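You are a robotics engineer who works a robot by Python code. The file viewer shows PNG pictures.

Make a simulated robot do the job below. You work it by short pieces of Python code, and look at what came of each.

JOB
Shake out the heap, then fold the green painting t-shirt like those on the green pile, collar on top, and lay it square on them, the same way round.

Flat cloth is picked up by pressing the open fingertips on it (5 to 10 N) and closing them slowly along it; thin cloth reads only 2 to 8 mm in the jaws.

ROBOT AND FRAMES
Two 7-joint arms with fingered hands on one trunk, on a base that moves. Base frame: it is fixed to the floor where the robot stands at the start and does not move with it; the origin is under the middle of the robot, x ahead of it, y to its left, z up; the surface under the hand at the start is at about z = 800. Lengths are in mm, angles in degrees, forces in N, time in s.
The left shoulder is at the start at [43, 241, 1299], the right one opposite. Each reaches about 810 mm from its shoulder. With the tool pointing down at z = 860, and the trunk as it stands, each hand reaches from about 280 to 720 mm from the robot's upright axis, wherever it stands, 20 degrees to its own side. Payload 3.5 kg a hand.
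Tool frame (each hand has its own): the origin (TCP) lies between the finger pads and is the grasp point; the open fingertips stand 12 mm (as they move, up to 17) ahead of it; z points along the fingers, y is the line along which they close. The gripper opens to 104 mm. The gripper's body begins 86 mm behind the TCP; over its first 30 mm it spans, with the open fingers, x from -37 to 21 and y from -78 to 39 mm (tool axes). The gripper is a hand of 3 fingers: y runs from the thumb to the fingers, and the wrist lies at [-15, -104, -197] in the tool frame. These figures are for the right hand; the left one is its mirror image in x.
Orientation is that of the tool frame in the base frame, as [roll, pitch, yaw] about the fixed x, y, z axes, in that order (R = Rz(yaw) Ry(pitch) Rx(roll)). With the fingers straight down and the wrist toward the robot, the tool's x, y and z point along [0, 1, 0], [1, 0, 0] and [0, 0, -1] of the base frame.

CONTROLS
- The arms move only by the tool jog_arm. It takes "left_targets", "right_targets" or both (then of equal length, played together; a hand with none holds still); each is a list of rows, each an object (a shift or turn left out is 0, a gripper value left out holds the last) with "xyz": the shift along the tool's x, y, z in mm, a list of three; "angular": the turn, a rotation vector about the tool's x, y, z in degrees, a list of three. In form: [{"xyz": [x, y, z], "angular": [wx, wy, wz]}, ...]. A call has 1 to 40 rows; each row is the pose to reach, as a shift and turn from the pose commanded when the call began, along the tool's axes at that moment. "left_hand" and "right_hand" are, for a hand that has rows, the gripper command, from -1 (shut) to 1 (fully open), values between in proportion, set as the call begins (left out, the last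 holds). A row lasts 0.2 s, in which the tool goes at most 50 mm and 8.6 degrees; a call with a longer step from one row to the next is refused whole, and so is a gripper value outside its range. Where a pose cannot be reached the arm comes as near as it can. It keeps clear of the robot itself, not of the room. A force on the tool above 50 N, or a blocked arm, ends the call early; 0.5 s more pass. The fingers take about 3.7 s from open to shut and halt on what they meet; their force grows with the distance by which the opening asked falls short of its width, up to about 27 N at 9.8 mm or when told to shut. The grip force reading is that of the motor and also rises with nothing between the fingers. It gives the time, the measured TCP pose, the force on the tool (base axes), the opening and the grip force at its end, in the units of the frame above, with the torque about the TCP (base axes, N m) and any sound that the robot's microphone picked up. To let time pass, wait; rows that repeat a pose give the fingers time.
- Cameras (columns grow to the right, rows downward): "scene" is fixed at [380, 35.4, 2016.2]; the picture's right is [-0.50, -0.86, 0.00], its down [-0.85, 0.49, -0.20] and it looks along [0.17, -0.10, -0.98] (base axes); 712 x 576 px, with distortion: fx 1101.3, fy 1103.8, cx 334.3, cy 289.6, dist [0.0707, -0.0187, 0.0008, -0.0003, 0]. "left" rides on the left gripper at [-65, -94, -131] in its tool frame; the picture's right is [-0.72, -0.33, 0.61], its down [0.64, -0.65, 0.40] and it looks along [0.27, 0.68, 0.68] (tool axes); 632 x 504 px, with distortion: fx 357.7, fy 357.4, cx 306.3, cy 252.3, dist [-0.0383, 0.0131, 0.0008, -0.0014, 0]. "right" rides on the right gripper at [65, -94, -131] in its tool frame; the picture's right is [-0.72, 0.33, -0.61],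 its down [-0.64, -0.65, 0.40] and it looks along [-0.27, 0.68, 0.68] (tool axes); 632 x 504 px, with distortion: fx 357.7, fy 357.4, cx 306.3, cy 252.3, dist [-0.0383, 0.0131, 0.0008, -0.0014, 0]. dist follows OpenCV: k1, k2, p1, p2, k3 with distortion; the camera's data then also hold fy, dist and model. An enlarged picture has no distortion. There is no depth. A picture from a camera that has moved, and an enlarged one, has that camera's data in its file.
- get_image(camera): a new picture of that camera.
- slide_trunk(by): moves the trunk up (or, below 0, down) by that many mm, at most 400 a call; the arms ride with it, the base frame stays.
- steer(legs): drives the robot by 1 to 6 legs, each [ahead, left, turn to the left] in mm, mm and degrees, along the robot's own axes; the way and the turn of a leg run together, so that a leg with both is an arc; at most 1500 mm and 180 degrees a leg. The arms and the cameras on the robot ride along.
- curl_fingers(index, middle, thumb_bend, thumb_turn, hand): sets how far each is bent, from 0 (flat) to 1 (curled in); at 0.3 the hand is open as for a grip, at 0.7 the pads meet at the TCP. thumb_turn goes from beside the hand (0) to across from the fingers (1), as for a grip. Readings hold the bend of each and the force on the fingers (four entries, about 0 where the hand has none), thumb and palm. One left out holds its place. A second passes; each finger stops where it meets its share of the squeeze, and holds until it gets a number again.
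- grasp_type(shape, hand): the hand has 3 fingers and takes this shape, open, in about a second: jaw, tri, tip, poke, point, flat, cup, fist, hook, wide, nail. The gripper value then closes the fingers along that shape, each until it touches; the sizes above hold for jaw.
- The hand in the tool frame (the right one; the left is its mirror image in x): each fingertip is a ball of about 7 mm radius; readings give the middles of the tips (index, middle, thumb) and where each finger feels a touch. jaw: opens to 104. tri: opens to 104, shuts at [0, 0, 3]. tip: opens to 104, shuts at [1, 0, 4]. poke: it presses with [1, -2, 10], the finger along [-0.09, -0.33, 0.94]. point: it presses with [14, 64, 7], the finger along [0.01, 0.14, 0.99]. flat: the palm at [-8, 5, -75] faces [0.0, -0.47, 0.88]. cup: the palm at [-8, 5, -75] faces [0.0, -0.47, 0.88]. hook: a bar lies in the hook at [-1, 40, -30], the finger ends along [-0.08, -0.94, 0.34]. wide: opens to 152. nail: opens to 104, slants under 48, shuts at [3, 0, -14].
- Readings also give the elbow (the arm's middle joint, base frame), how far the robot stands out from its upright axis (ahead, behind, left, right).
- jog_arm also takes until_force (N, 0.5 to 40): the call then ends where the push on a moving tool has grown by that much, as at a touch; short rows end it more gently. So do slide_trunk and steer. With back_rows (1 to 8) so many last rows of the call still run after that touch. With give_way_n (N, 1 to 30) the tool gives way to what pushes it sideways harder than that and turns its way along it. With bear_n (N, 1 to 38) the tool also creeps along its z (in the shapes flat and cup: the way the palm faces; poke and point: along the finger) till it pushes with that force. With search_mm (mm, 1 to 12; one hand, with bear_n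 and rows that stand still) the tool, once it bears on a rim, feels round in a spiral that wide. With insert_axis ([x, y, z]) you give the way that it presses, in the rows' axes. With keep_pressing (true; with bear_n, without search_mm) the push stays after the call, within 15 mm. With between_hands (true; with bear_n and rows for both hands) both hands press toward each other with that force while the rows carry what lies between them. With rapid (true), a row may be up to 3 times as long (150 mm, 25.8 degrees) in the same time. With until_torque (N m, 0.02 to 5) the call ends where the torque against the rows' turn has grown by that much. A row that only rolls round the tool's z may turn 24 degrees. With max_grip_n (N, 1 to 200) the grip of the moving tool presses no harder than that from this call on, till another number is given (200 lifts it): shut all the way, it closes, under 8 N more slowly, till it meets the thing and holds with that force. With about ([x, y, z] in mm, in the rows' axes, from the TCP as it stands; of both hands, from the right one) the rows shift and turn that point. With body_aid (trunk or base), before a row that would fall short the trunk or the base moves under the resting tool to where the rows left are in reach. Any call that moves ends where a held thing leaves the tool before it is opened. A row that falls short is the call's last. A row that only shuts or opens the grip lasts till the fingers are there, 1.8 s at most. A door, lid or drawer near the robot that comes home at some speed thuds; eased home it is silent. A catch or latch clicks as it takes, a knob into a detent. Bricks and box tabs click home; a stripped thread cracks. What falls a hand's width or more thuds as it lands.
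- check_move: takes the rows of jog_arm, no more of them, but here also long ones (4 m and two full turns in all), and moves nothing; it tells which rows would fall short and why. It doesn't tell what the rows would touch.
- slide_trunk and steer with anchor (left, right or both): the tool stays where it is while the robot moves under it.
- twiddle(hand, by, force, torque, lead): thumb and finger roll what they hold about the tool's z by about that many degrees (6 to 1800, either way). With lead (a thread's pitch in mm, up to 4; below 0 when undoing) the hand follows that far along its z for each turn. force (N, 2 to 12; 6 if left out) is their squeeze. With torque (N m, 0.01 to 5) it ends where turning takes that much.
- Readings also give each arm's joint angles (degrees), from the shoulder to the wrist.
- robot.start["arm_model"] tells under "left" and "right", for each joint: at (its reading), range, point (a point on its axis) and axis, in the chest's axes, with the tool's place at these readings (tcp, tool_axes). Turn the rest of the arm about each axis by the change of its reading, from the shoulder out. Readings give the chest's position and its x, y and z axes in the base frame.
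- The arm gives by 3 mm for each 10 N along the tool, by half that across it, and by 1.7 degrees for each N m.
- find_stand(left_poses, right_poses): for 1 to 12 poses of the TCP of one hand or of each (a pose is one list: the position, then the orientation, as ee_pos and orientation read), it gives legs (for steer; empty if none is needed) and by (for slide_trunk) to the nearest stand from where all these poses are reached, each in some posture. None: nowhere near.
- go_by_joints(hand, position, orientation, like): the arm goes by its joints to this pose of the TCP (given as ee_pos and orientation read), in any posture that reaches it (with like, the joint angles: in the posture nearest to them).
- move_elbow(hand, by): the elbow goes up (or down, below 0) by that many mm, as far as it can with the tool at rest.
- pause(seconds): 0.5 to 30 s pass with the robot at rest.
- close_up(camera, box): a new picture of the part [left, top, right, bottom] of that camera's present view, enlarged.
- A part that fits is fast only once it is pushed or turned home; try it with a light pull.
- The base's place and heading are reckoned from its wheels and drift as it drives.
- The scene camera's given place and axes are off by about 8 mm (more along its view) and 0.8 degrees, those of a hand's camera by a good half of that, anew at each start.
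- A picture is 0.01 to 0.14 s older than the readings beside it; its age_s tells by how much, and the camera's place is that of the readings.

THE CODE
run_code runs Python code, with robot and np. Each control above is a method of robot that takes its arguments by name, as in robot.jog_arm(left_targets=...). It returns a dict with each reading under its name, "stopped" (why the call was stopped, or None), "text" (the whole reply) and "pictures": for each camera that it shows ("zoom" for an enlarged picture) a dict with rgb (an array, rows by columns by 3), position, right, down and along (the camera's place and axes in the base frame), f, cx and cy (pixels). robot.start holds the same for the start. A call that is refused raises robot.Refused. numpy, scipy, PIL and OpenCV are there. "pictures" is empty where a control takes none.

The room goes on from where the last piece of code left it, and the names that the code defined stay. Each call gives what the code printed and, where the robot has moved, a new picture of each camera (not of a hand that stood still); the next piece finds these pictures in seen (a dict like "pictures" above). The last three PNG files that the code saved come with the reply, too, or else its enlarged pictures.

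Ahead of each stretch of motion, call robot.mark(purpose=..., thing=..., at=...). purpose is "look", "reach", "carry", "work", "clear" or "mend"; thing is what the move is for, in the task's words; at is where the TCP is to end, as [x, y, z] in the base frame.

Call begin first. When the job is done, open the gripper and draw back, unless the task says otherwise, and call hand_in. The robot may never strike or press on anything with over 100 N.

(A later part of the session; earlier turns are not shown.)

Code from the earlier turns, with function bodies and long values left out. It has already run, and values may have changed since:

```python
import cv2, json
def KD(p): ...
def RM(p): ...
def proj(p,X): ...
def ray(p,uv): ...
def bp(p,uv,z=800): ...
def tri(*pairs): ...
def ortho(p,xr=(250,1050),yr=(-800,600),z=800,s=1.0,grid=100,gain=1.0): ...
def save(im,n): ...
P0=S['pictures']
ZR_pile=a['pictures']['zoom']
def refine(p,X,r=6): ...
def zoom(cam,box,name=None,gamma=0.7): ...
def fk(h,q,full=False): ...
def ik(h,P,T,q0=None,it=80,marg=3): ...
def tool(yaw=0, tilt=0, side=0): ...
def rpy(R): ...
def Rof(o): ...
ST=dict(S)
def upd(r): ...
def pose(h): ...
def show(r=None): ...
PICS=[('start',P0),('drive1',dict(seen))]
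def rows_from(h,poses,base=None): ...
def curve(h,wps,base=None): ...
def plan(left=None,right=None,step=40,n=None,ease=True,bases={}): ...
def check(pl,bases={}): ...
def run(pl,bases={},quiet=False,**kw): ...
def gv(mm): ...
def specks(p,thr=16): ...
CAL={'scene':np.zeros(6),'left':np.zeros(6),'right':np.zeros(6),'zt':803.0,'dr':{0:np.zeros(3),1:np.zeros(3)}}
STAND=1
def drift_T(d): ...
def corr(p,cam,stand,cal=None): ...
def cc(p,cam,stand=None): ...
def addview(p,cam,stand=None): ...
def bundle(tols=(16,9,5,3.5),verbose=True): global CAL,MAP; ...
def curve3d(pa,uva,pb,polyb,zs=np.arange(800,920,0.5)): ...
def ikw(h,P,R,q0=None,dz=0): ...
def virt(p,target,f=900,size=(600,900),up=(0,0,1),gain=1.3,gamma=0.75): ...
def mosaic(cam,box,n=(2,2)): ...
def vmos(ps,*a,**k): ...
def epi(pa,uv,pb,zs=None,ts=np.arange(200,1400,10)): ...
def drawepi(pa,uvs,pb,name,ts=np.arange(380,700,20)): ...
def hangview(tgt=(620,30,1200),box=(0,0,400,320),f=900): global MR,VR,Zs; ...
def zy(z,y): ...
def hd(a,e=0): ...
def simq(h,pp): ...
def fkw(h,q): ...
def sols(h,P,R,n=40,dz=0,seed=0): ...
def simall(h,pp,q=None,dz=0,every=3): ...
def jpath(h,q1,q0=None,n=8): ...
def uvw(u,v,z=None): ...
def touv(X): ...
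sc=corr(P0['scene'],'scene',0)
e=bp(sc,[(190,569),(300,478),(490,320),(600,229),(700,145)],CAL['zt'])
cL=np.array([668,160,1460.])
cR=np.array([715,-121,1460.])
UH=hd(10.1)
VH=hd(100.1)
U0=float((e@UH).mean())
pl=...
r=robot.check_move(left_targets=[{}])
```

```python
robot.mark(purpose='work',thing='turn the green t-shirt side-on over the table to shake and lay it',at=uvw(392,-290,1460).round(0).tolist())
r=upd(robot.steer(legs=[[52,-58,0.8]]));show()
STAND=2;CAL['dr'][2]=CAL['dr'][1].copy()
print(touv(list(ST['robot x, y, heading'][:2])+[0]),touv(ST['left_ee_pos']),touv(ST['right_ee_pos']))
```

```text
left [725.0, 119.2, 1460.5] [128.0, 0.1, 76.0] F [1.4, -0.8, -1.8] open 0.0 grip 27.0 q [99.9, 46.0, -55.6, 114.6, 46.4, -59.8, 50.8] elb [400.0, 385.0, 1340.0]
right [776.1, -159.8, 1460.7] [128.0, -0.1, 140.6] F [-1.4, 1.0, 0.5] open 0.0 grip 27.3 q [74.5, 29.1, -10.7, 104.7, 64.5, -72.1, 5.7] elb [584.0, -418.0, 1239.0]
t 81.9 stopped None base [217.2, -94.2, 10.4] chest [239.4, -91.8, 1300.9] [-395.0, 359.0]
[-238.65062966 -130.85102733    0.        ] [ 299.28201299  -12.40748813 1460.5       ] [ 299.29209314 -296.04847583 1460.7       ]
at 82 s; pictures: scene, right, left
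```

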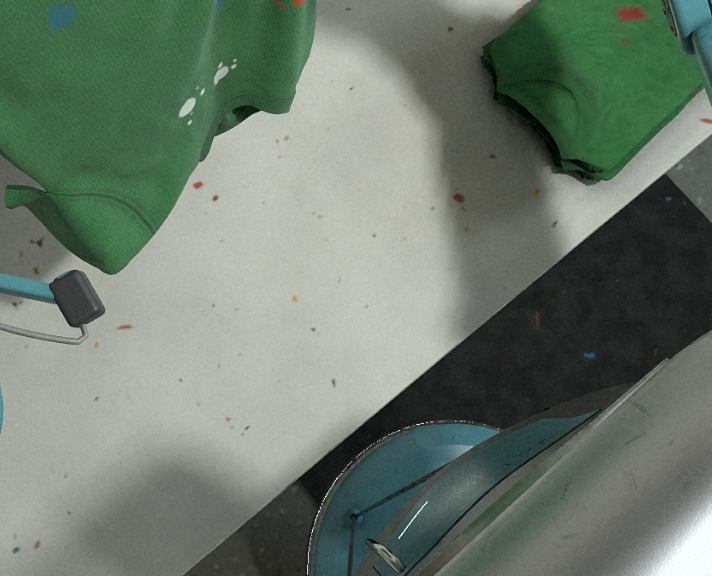

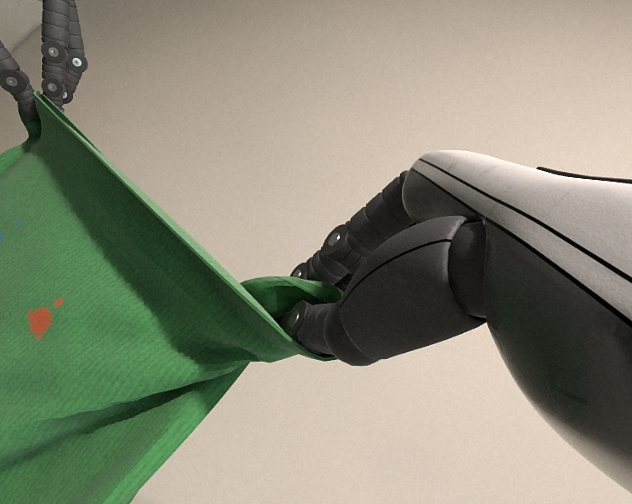

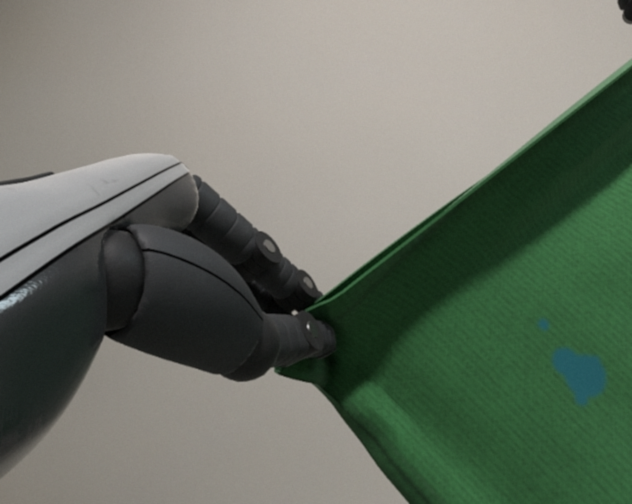

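```python
def HU(): return 10.1-CAL['dr'][STAND][2]
def T(u,v,z,yaw=0,tilt=0,side=0): return (uvw(u,v,z),tool(yaw+HU(),tilt,side))
def pair(uc,vc,z,ang,w):
    # ang: direction from the right pinch to the left pinch, measured from u
    d=np.array([np.cos(np.radians(ang)),np.sin(np.radians(ang))])*w/2
    return (uc+d[0],vc+d[1],z),(uc-d[0],vc-d[1],z)
wl=[];wr=[]
for s in (1/3,2/3,1):
    a,b=pair(299+(247-299)*s,-154+(-325+154)*s,1460,90*(1-s),283)
    wl.append(T(*a,-25+(-45+25)*s,52+3*s));wr.append(T(*b,40+(72-40)*s,52))
pl=plan(left=wl,right=wr,step=34)
print([int(np.linalg.norm(a[0]-b[0])) for a,b in zip(pl['left'],pl['right'])]);check(pl)
qq={h:simall(h,pl[h],every=6)[-1][0] for h in pl}
for h,u,y0,y1,t0,t1 in(('left',392,-45,-40,55,30),('right',100,72,80,52,25)):
    print(h)
    simall(h,[T(u,-325+520*s,1300-485*s,y0+(y1-y0)*s,t0+(t1-t0)*s) for s in np.linspace(0,1,13)],q=qq[h],dz=-160,every=3)
```

```text
[281, 282, 283, 282, 282, 283, 282, 281, 282, 283, 283]
every row is in reach
left fingertips at the last pose, as now bent (base frame): [[870.0, -181.0, 1460.0], [877.0, -164.0, 1456.0], [867.0, -172.0, 1449.0]]
right fingertips at the last pose, as now bent (base frame): [[585.0, -218.0, 1460.0], [602.0, -223.0, 1458.0], [590.0, -226.0, 1452.0]]
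   0 [100, 43, -56, 111, 46, -58, 50] 0.0 [411, 377, 1340]
   6 [101, 13, -63, 76, 44, -38, 39] 0.1 [499, 243, 1352]
   10 [105, -6, -66, 52, 50, -27, 31] 0.2 [510, 141, 1371]
   0 [73, 31, -8, 107, 69, -74, 5] 0.0 [579, -429, 1236]
   6 [67, 38, 10, 116, 100, -84, 4] 0.3 [556, -470, 1221]
   10 [68, 35, 11, 115, 108, -86, 3] 0.0 [563, -457, 1220]
left
   0 [106, -7, -66, 51, 52, -27, 30] 0.2 [510, 138, 1213]
   3 [91, 20, -68, 83, 46, -31, 35] 0.2 [491, 276, 1135]
   6 [83, 41, -76, 92, 59, -20, 24] 0.2 [425, 364, 1100]
   9 [69, 51, -73, 84, 113, -16, -40] 0.5 [368, 398, 1061]
   12 [52, 45, -51, 53, 131, -39, -79] 0.1 [360, 377, 1001]
right
   0 [68, 35, 12, 116, 108, -86, 4] 0.2 [562, -459, 1060]
   3 [53, 25, -5, 135, 88, -78, 6] 0.1 [547, -407, 981]
   6 [42, 12, -33, 134, 59, -71, 1] 0.1 [512, -337, 922]
   9 [37, -2, -54, 111, 41, -60, -7] 0.1 [472, -262, 897]
   12 [43, -20, -70, 67, 42, -37, -12] 0.1 [459, -166, 935]
at 85 s; pictures: scene
```

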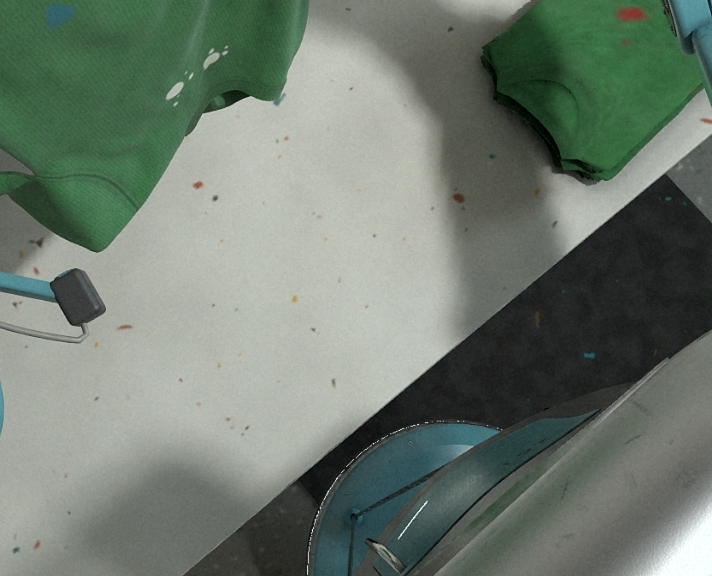

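```python
r=run(pl)
```

```text
left at [ 869.9 -172.9 1460.3] err [ 0.8 -0.7  0.3] rot err 0.2 F [-0.9, 1.2, -2.2] open 0.0 grip 26.7 q [108.6, -5.3, -72.7, 52.1, 53.3, -24.5, 36.2]
right at [ 592.1 -224.1 1460.2] err [ 1.4 -0.9  0.2] rot err 0.1 F [2.0, -0.9, 1.0] open 0.0 grip 27.1 q [68.1, 34.8, 11.2, 115.2, 108.1, -85.9, 2.9]
t 89.8 stopped None []
at 90 s; pictures: scene, right, left
```

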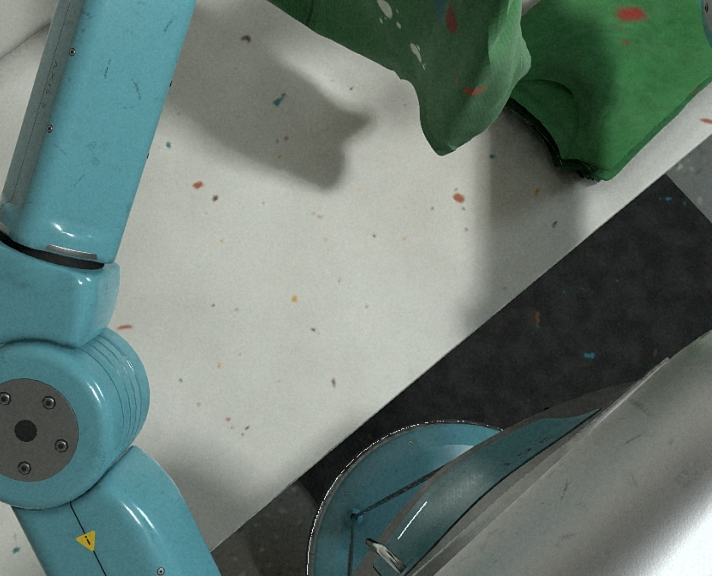

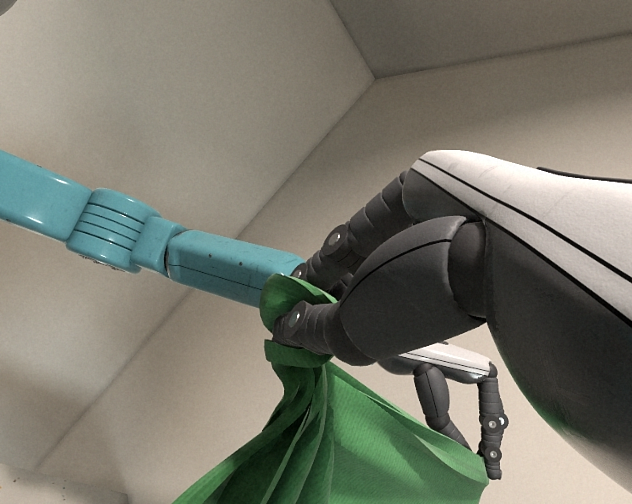

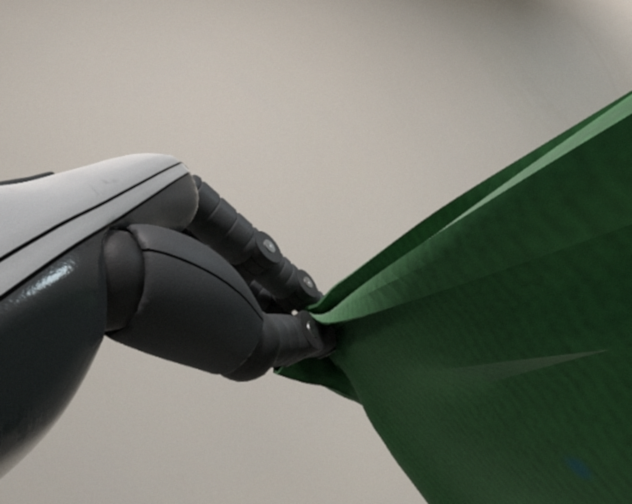

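```python
Zr=cc(zoom('right',[220,250,400,440],'c.png',0.6),'right');Zr2=cc(zoom('right',[140,250,520,504]),'right')
V=virt(Zr2,pose('right')[0]+[30,0,-45],f=700,size=(700,700),gain=2.0);save(V['rgb'],'v.png')
z1=zoom('scene',[240,0,580,200],'a.png')
```

```text
at 92 s; pictures: c.png, v.png, a.png
```

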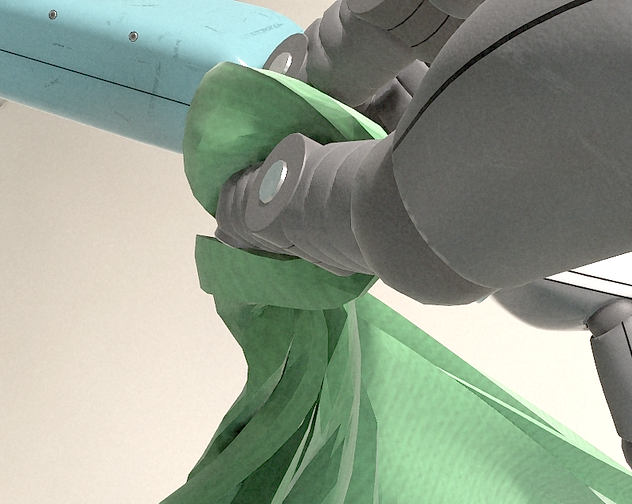

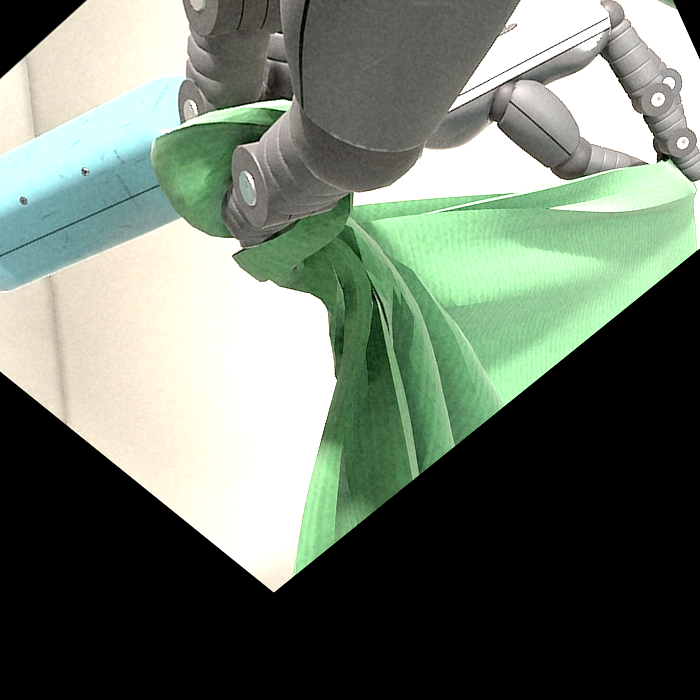

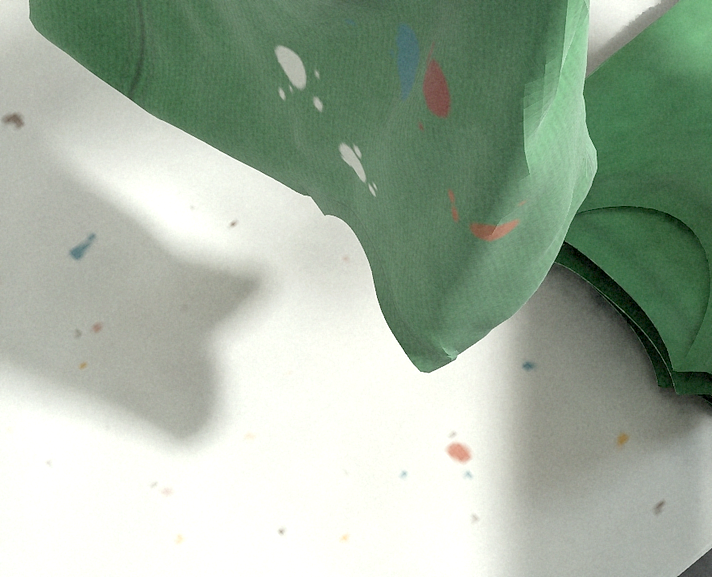

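```python
robot.mark(purpose='work',thing='shake out the green t-shirt',at=ST['left_ee_pos'])
offs=[(50,-75),(0,0),(50,-75),(0,0),(50,-75),(0,0),(0,0),(0,0)]
pl={h:[(pose(h)[0]+VH*a+[0,0,b],pose(h)[1]) for a,b in offs] for h in('left','right')}
r=run(pl,rapid=True)
r=upd(robot.pause(seconds=1.5))
Zr=cc(zoom('right',[140,230,520,504],'c.png',0.6),'right');z1=zoom('scene',[180,0,580,260],'a.png');z2=zoom('left',[250,100,632,504],'b.png')
```

```text
left at [ 869.  -174.1 1459.9] err [-0.9 -1.2 -0.4] rot err 0.1 F [0.3, 0.9, -1.6] open 0.0 grip 27.3 q [116.4, -4.0, -89.0, 52.3, 56.8, -17.6, 50.2]
right at [ 591.8 -224.4 1459.6] err [-0.3 -0.3 -0.6] rot err 0.0 F [1.1, -1.0, 0.7] open 0.0 grip 27.2 q [68.1, 34.8, 11.2, 115.3, 108.0, -85.9, 2.9]
t 94.8 stopped None []
at 98 s; pictures: scene, c.png, a.png, b.png
```

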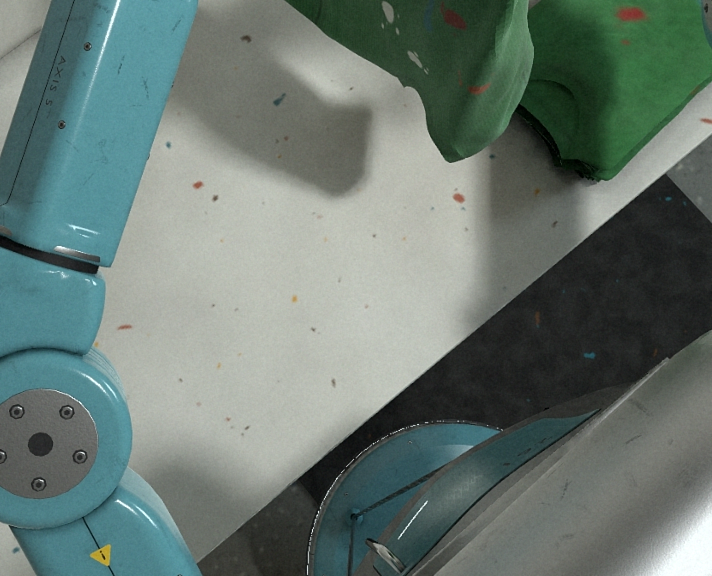

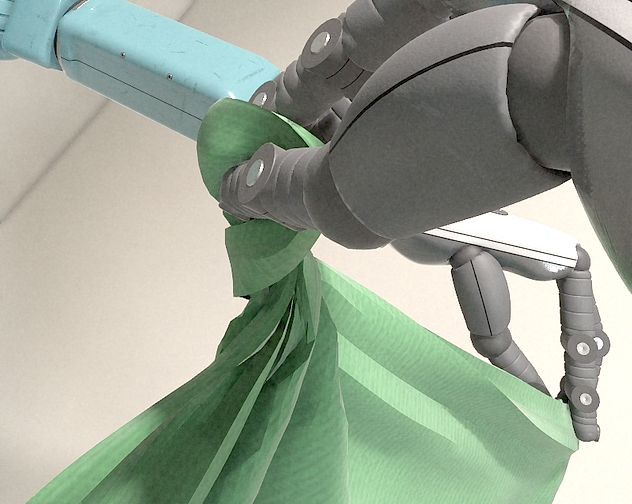

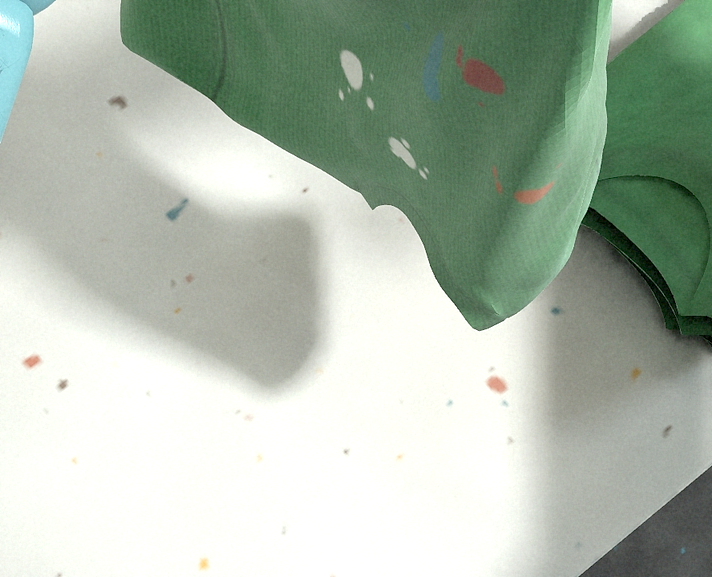

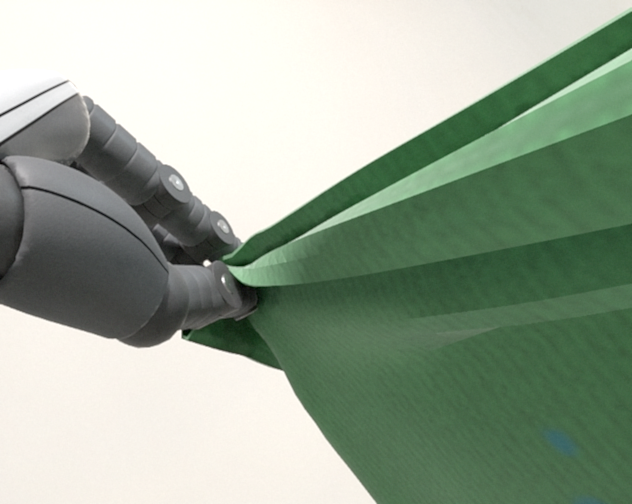

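```python
addview(seen['scene'],'scene')
pL=corr(PICS[1][1]['left'],'left',1)
X=bp(pL,[(252,275),(275,360),(298,440),(322,500)],CAL['zt']);print('left end',np.c_[X@UH-U0,X@VH].round(0))
pR=corr(PICS[1][1]['right'],'right',1)
X=bp(pR,[(483,385),(485,440),(488,500)],CAL['zt']);print('right end',np.c_[X@UH-U0,X@VH].round(0))
X=bp(pR,[(100,20),(200,115),(300,205)],CAL['zt']);print('wall',np.c_[X@UH-U0,X@VH].round(0))
def W(uv): return np.array([uv@UH-U0,uv@VH,uv[2]]).round(0)
Zp=corr(z2_pile if 'z2_pile' in dir() else P0['scene'],'scene',0);R0=corr(P0['right'],'right',0)
print('red spot',W(tri((Zp,(630,14)),(R0,(417,383)))[0]), 'small',W(tri((Zp,(626,42)),(R0,(406,386)))[0]))
def ortho_uv(p,ur,vr,z=None,s=1.0,grid=50,gain=1.3,gamma=0.8,told=True):
    z=CAL['zt'] if z is None else z
    us=np.arange(ur[1],ur[0],-1/s);vs=np.arange(vr[1],vr[0],-1/s);Vv,Uu=np.meshgrid(vs,us)
    X=(Uu+U0)[...,None]*UH+Vv[...,None]*VH+np.array([0,0,z])
    if told: Rd,td=drift_T(CAL['dr'][STAND]);X=(X-td)@Rd
    ps=p if isinstance(p,list) else [p];im=None
    for q in ps:
        uv=proj(q,X).astype(np.float32);t=cv2.remap(np.ascontiguousarray(q['rgb']),uv[...,0],uv[...,1],cv2.INTER_CUBIC)
        H_,W_=q['rgb'].shape[:2];m=(uv[...,0]>2)&(uv[...,0]<W_-3)&(uv[...,1]>2)&(uv[...,1]<H_-3)&(t.max(2)>0)
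        if im is None: im=t
        else: im[m]=t[m]
    im=(np.clip(im/255*gain,0,1)**gamma*255).astype(np.uint8)
    if grid:
        ov=im.copy()
        for x in range(int(np.ceil(ur[0]/grid)*grid),ur[1]+1,grid):
            r_=int((ur[1]-x)*s);cv2.line(ov,(0,r_),(im.shape[1],r_),(0,0,255),1)
            for i_ in(im,ov):cv2.putText(i_,str(x),(2,r_-2),0,0.42,(255,0,0),1)
        for y in range(int(np.ceil(vr[0]/grid)*grid),vr[1]+1,grid):
            c_=int((vr[1]-y)*s);cv2.line(ov,(c_,0),(c_,im.shape[0]),(0,0,255),1)
            for i_ in(im,ov):cv2.putText(i_,str(y),(c_+2,12),0,0.42,(255,0,0),1)
        im=cv2.addWeighted(im,0.78,ov,0.22,0)
    return im
save(ortho_uv(Zp,(0,300),(-780,-420),z=836,s=2.5,told=False),'p1.png')
save(ortho_uv([R0,corr(ZR_pile,'right',0)],(0,300),(-780,-420),z=836,s=2.5,told=False),'p2.png')
```

```text
left end [[588. 344.]
 [394. 355.]
 [263. 361.]
 [182. 355.]]
right end [[ 559. -902.]
 [ 438. -906.]
 [ 332. -912.]]
wall [[ 601.  104.]
 [ 592.  -94.]
 [ 593. -321.]]
red spot [ 159. -647.  859.] small [ 139. -617.  864.]
at 98 s; pictures: p1.png, p2.png
```

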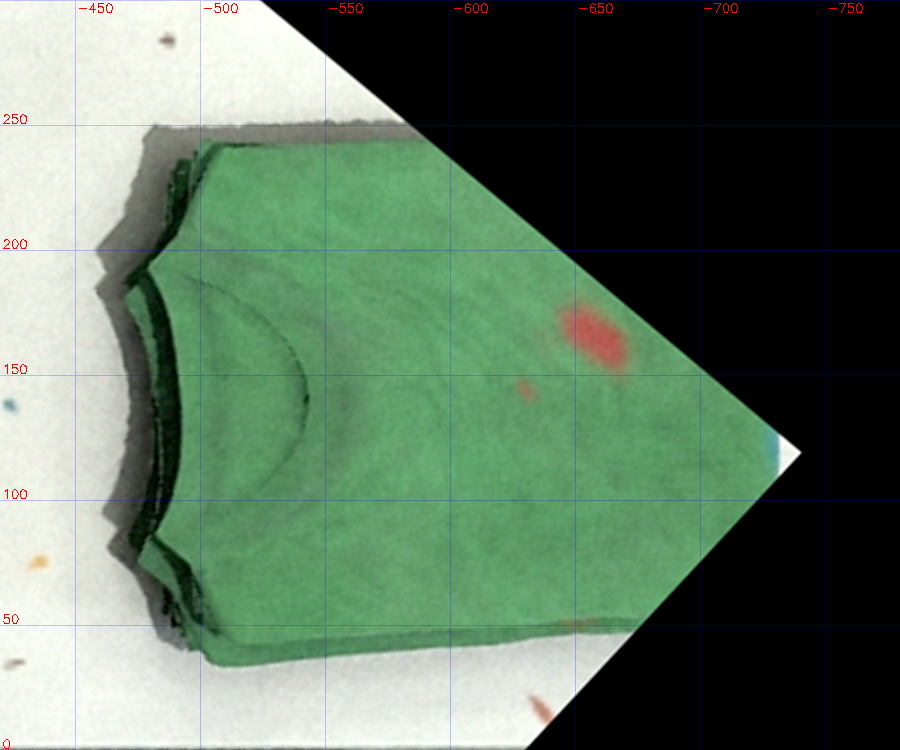

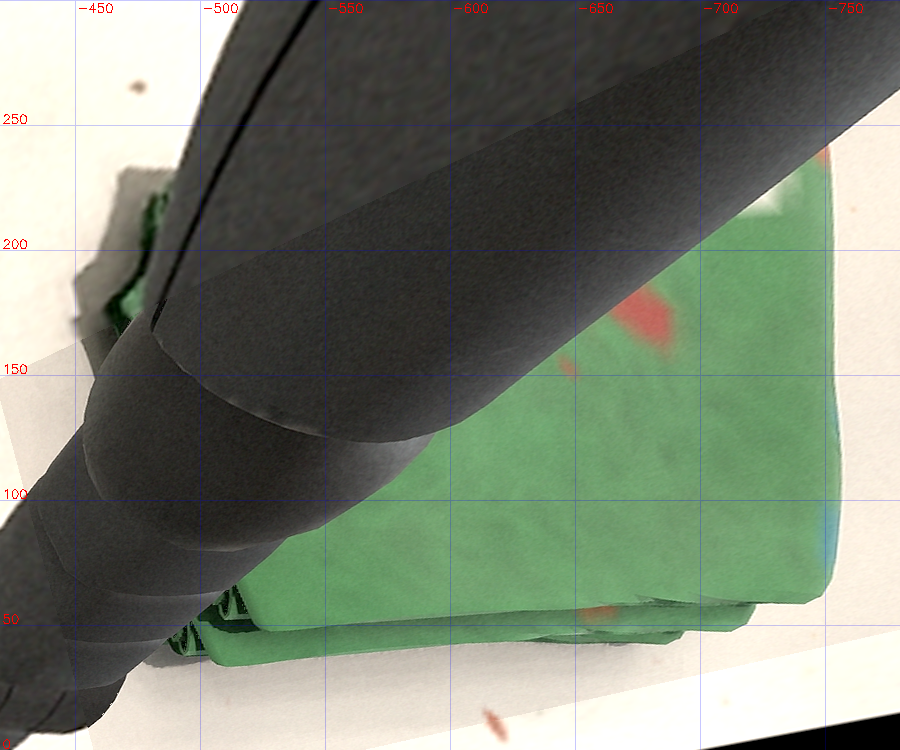

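```python
robot.mark(purpose='work',thing='lay the green t-shirt out flat, face down',at=uvw(392,230,826).round(0).tolist())
r=upd(robot.slide_trunk(by=-120));show()
wl=[T(389,-250,1292,-45,54),T(389,-40,1085,-43,46),T(389,160,878,-38,34),T(389,230,828,-35,30)]
wr=[T(106,-250,1300,73,52),T(104,-35,1105,76,48),T(100,170,912,82,44),T(98,240,868,85,42)]
pl=plan(left=wl,right=wr,step=30)
print(len(pl['left']),[int(np.linalg.norm(a[0]-b[0])) for a,b in zip(pl['left'],pl['right'])]);check(pl)
for h in pl: print(h);simall(h,pl[h],every=5)
```

```text
left [868.2, -172.9, 1341.3] [125.2, 0.1, 55.3] F [0.3, 0.9, -2.3] open 0.0 grip 27.0 q [100.1, -9.1, -47.6, 63.8, 36.0, -41.1, 26.3] elb [548.0, 138.0, 1206.0]
right [591.0, -224.2, 1340.7] [127.9, 0.1, 172.4] F [1.5, -1.3, 1.1] open 0.0 grip 27.6 q [70.1, 46.2, 9.0, 120.0, 116.3, -75.9, 3.9] elb [563.0, -502.0, 1106.0]
t 100.3 stopped None base [217.3, -94.4, 10.4] chest [269.1, -87.0, 1181.7] [-275.0, 479.0]
27 [282, 282, 282, 283, 283, 283, 284, 284, 284, 284, 284, 285, 285, 285, 286, 286, 287, 287, 288, 288, 289, 290, 290, 291, 292, 293, 293]
every row is in reach
left fingertips at the last pose, as now bent (base frame): [[773.0, 366.0, 824.0], [776.0, 384.0, 822.0], [765.0, 376.0, 817.0]]
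right fingertips at the last pose, as now bent (base frame): [[473.0, 335.0, 865.0], [490.0, 335.0, 864.0], [481.0, 327.0, 859.0]]
left
   0 [98, -6, -48, 68, 36, -42, 26] 0.0 [548, 152, 1196]
   5 [84, 15, -48, 92, 41, -43, 25] 0.0 [523, 261, 1122]
   10 [71, 34, -48, 102, 50, -35, 18] 0.1 [457, 343, 1073]
   15 [63, 50, -55, 100, 70, -20, 0] 0.2 [387, 398, 1070]
   20 [50, 54, -49, 87, 110, -20, -48] 0.2 [346, 406, 1045]
   25 [42, 49, -36, 64, 122, -35, -75] 0.2 [341, 389, 1015]
   26 [42, 48, -35, 61, 123, -37, -77] 0.1 [344, 387, 1014]
right
   0 [69, 45, 8, 122, 115, -74, 5] 0.0 [564, -499, 1102]
   5 [63, 37, -10, 139, 92, -62, 13] 0.0 [575, -455, 1060]
   10 [54, 25, -34, 141, 64, -56, 13] 4.1 [565, -393, 1000]
   15 [44, 12, -53, 129, 43, -48, 5] 0.0 [522, -327, 943]
   20 [41, 1, -66, 104, 39, -32, -5] 0.1 [499, -267, 932]
   25 [55, -18, -87, 64, 62, -7, -16] 0.4 [509, -165, 989]
   26 [56, -20, -90, 60, 74, -5, -26] 4.4 [508, -156, 995]
at 101 s; pictures: scene, right, left
```

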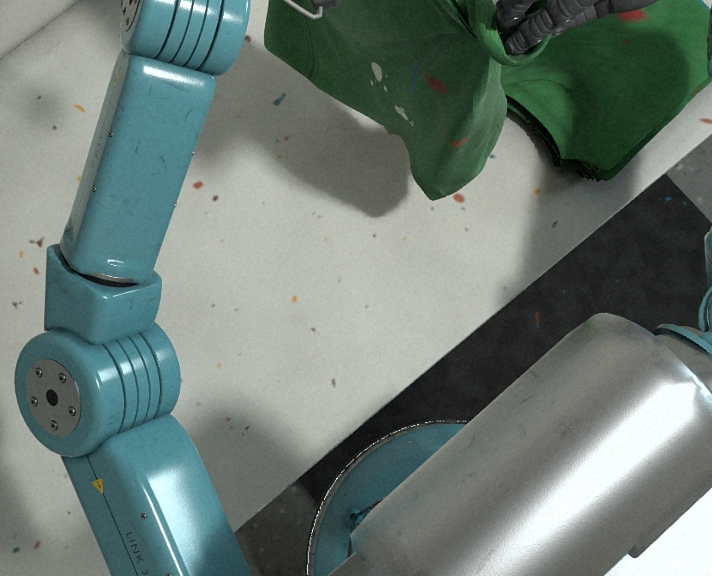

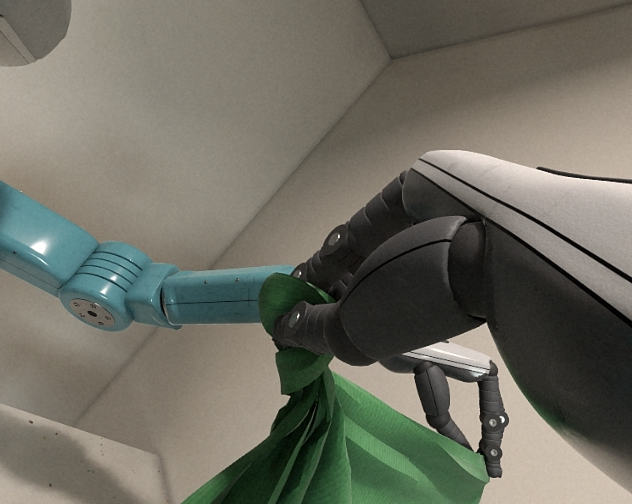

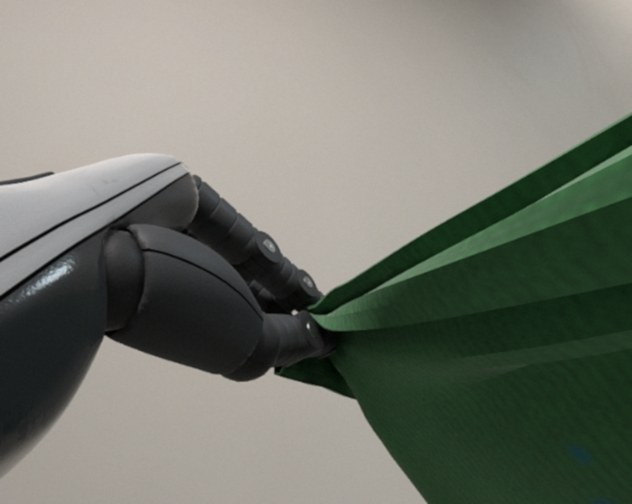

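```python
wl=[T(389,-300,1268,-45,54),T(389,-200,1195,-44,51),T(389,-20,1035,-42,44),T(389,150,872,-38,34),T(389,222,828,-35,30)]
wr=[T(106,-300,1276,72,52),T(106,-198,1208,73,50),T(105,-15,1060,77,46),T(104,158,905,82,42),T(104,228,864,85,40)]
pl=plan(left=wl,right=wr,step=28)
print(len(pl['left']),max(int(np.linalg.norm(a[0]-b[0])) for a,b in zip(pl['left'],pl['right'])));r=check(pl)
if 'every row' in r['text']: r=run(pl);print(ST['left_elbow'],ST['right_elbow'])
```

```text
29 287
right hand would fall short: row 10 (row 10: joint 4 at its end (1 is at the shoulder); short by 18.0 mm and 0.0 degrees; another posture of the arm reaches the last pose; with body_aid the robot looks for a place from which the rows are in reach)
left fingertips at the last pose, as now bent (base frame): [[775.0, 358.0, 824.0], [778.0, 376.0, 822.0], [767.0, 368.0, 817.0]]
right fingertips at the last pose, as now bent (base frame): [[481.0, 324.0, 861.0], [499.0, 324.0, 860.0], [489.0, 316.0, 855.0]]
at 102 s; pictures: scene
```

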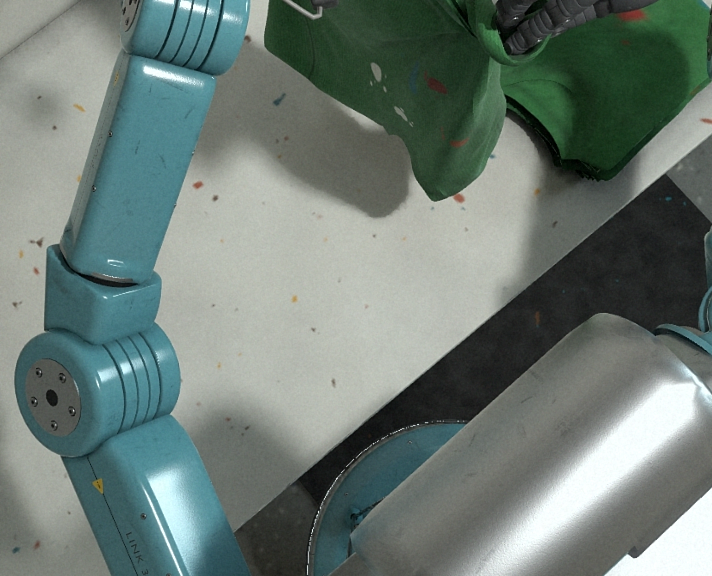

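```python
wr=[T(106,-300,1276,76,52),T(107,-198,1208,85,50),T(106,-15,1060,86,46),T(104,158,905,85,42),T(104,228,864,85,40)]
pl=plan(left=wl,right=wr,step=28)
print(len(pl['left']),max(int(np.linalg.norm(a[0]-b[0])) for a,b in zip(pl['left'],pl['right'])));r=check(pl)
if 'every row' in r['text']: r=run(pl);print(ST['left_elbow'],ST['right_elbow'])
```

```text
29 287
every row is in reach
left fingertips at the last pose, as now bent (base frame): [[775.0, 358.0, 824.0], [778.0, 376.0, 822.0], [767.0, 368.0, 817.0]]
right fingertips at the last pose, as now bent (base frame): [[481.0, 324.0, 861.0], [499.0, 324.0, 860.0], [489.0, 316.0, 855.0]]
left at [773.3 366.  826.1] err [ 2.3  0.1 -1.9] rot err 0.3 F [-1.6, 0.1, -0.4] open 0.0 grip 26.9 q [87.8, 52.3, -126.5, 61.4, 46.0, 32.3, 45.4]
right at [488.7 319.8 862.9] err [-0.9 -0.7 -1.1] rot err 0.3 F [0.9, -0.5, 1.1] open 0.0 grip 27.1 q [60.3, -19.1, -93.8, 61.1, 64.2, -4.5, -10.4]
t 108.5 stopped None []
[399.0, 409.0, 1124.0] [522.0, -158.0, 1006.0]
at 109 s; pictures: scene, right, left
```

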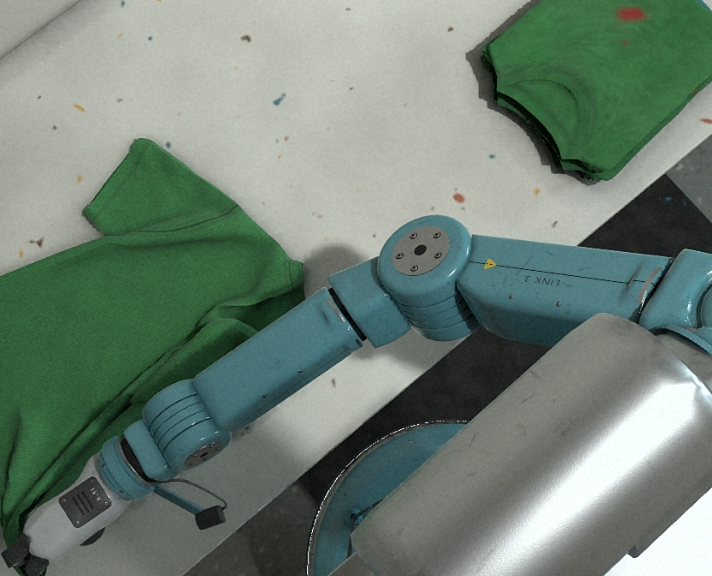

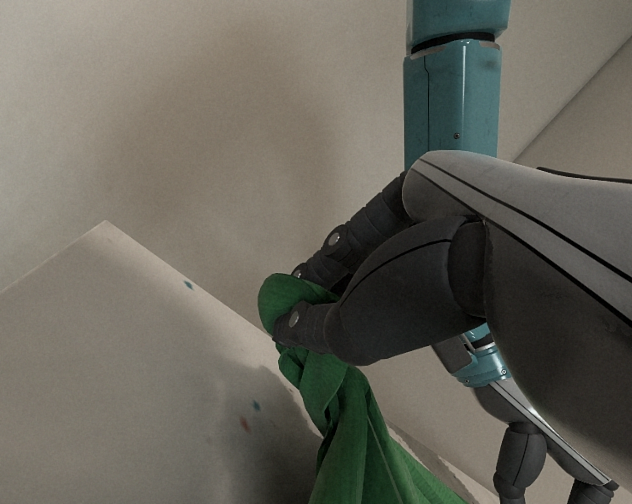

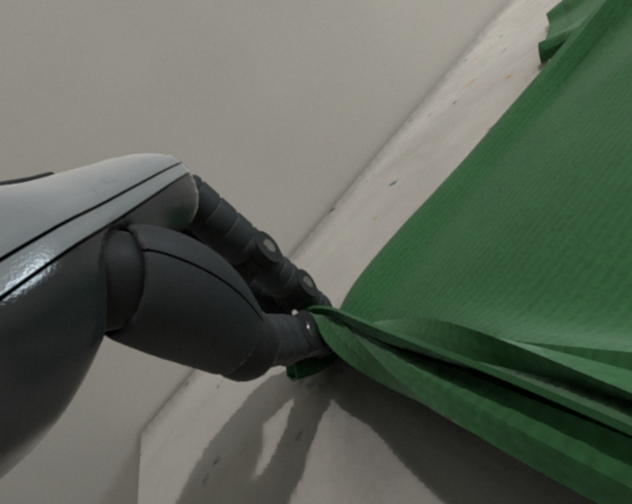

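```python
addview(seen['scene'],'scene')
MS=mosaic('scene',[0,100,400,576],(2,2))
save(ortho_uv(MS,(-50,600),(-350,330),z=812,s=1.5),'o.png')
```

```text
at 109 s; pictures: o.png
```

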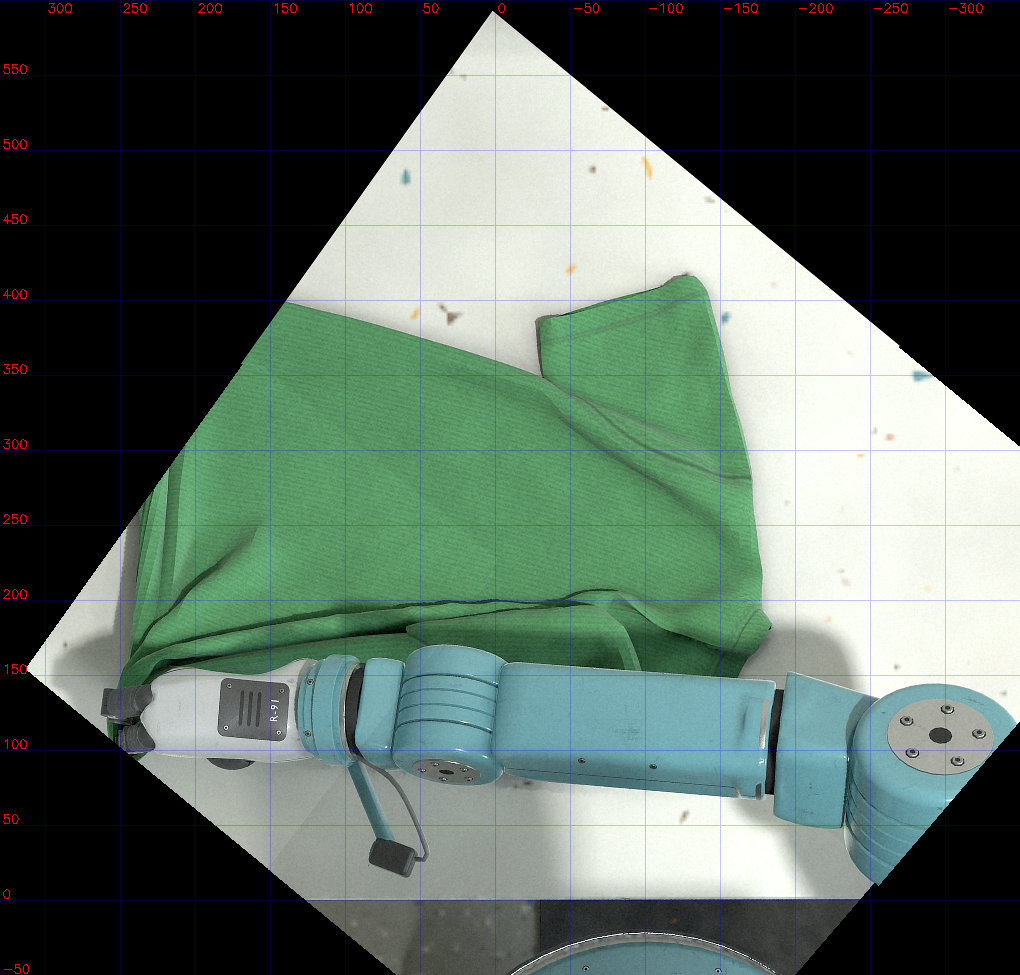

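```python
robot.mark(purpose='mend',thing='twisted hem corner of the green t-shirt',at=uvw(70,100,960).round(0).tolist())
p0=pose('right')
pl=plan(right=[T(90,205,890,82,35),T(75,140,960,65,15)],step=18)
pl['right']=[p0]*3+pl['right']
r=check(pl)
r=run(pl,right_hand=gv(70))
```

```text
every row is in reach
right fingertips at the last pose, as now bent (base frame): [[471.0, 234.0, 956.0], [487.0, 226.0, 956.0], [475.0, 222.0, 955.0]]
right at [477.1 229.3 959.3] err [ 0.2  0.6 -0.7] rot err 0.4 F [-0.5, -0.7, -0.2] open 69.3 grip 0.0 q [69.4, -15.4, -81.7, 99.4, 28.6, -69.6, 43.5]
t 112.8 stopped None []
at 113 s; pictures: scene, right
```

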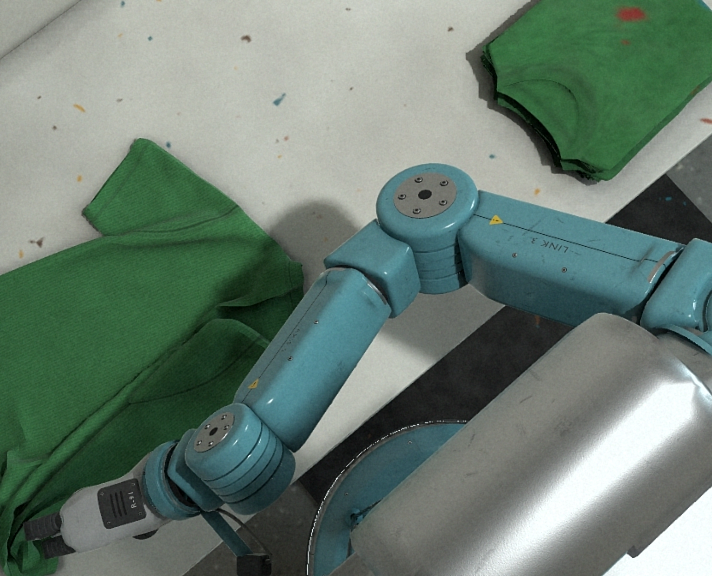

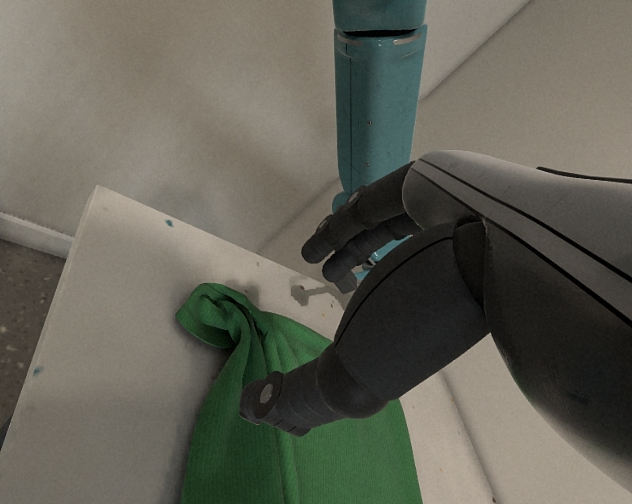

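```python
Zr=cc(zoom('right',[150,250,330,400],'c.png',0.6),'right');z1=cc(zoom('scene',[0,400,220,576],'a.png',0.6),'scene');z2=cc(zoom('left',[250,100,632,504],'b.png'),'left')
```

```text
at 113 s; pictures: c.png, a.png, b.png
```

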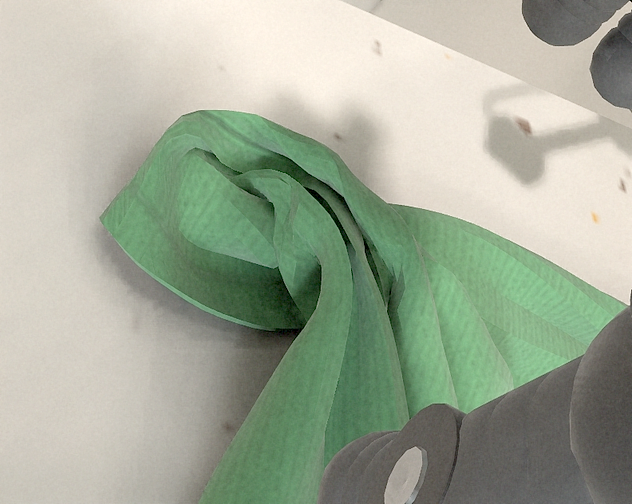

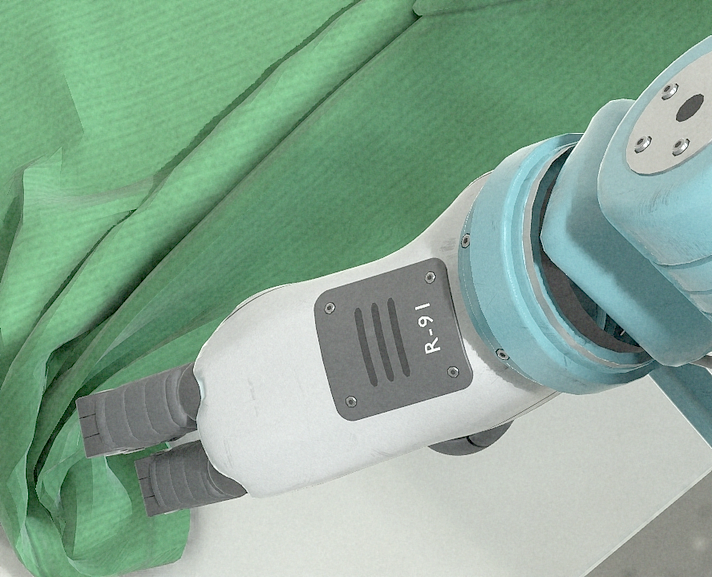

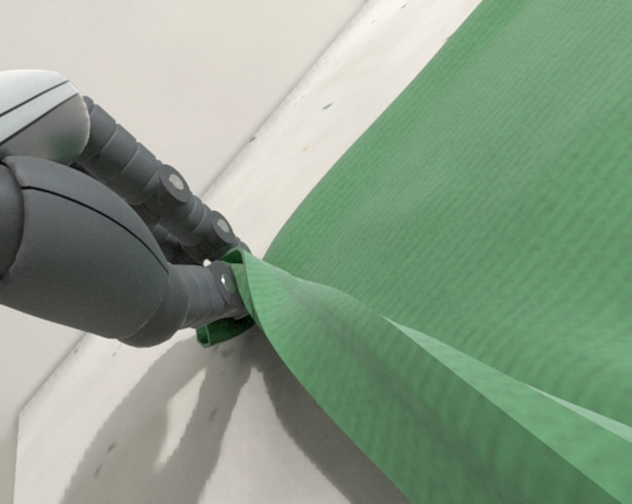

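```python
wl=[T(370,225,950,-33,30),T(335,190,1130,-25,35),T(330,80,1320,-18,48),T(335,-30,1470,-10,58)]
wr=[T(70,20,1020,62,18),T(80,-130,1080,58,26),T(110,-260,1130,52,38),T(140,-340,1150,48,48)]
pl=plan(left=wl,right=wr,step=36)
print(len(pl['left']));r=check(pl)
for h in pl: print(h);simall(h,pl[h],every=4)
```

```text
22
left hand would fall short: row 14, 18, 19, 20, 21, 22 (row 14: the arm would meet the other arm; short by 25.0 mm and 2.0 degrees; another posture of the arm reaches the last pose; with body_aid the robot looks for a place from which the rows are in reach)
right hand would fall short: row 3, 4, 5, 6, 7, 8, 9, 10, 11, 12, 13, 14, 15, 16, 17, 18, 19, 20, 21, 22 (row 3: the arm would meet the robot's body; short by 20.0 mm and 1.0 degrees; the last pose is in reach with the trunk moved by 100.0 mm; with body_aid the robot looks for a place from which the rows are in reach)
left fingertips at the last pose, as now bent (base frame): [[770.0, 101.0, 1470.0], [767.0, 119.0, 1467.0], [763.0, 107.0, 1461.0]]
right fingertips at the last pose, as now bent (base frame): [[636.0, -203.0, 1180.0], [650.0, -212.0, 1180.0], [611.0, -255.0, 1117.0]]
left
   0 [91, 55, -127, 66, 45, 30, 46] 0.0 [390, 417, 1137]
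   4 [125, 67, -144, 90, 32, 16, 63] 0.3 [328, 443, 1217]
   8 [151, 76, -144, 107, -70, 13, 169] 5.6 [266, 451, 1232]
   12 [163, 67, -144, 106, -56, 14, 169] 36.3 [274, 435, 1286]
   16 [167, 49, -144, 100, -39, 2, 169] 62.4 [306, 383, 1366]
   20 [167, 26, -144, 85, -21, -7, 169] 89.8 [348, 290, 1428]
   21 [167, 22, -144, 80, -19, -3, 169] 91.6 [354, 273, 1435]
right
   0 [70, -13, -81, 105, 29, -72, 44] 0.3 [567, -182, 1043]
   4 [72, 5, -71, 134, 34, -85, 49] 0.0 [603, -271, 1049]
   8 [81, 29, -59, 141, 59, -74, 45] 38.5 [618, -393, 1107]
   12 [86, 62, -57, 141, 87, -47, 23] 55.8 [538, -542, 1157]
   16 [85, 88, -62, 141, 117, -26, -13] 43.6 [422, -609, 1183]
   20 [97, 103, -81, 141, 148, -18, -50] 20.7 [349, -622, 1183]
   21 [100, 104, -83, 141, 149, -18, -53] 18.0 [344, -623, 1180]
at 113 s; pictures: scene
```

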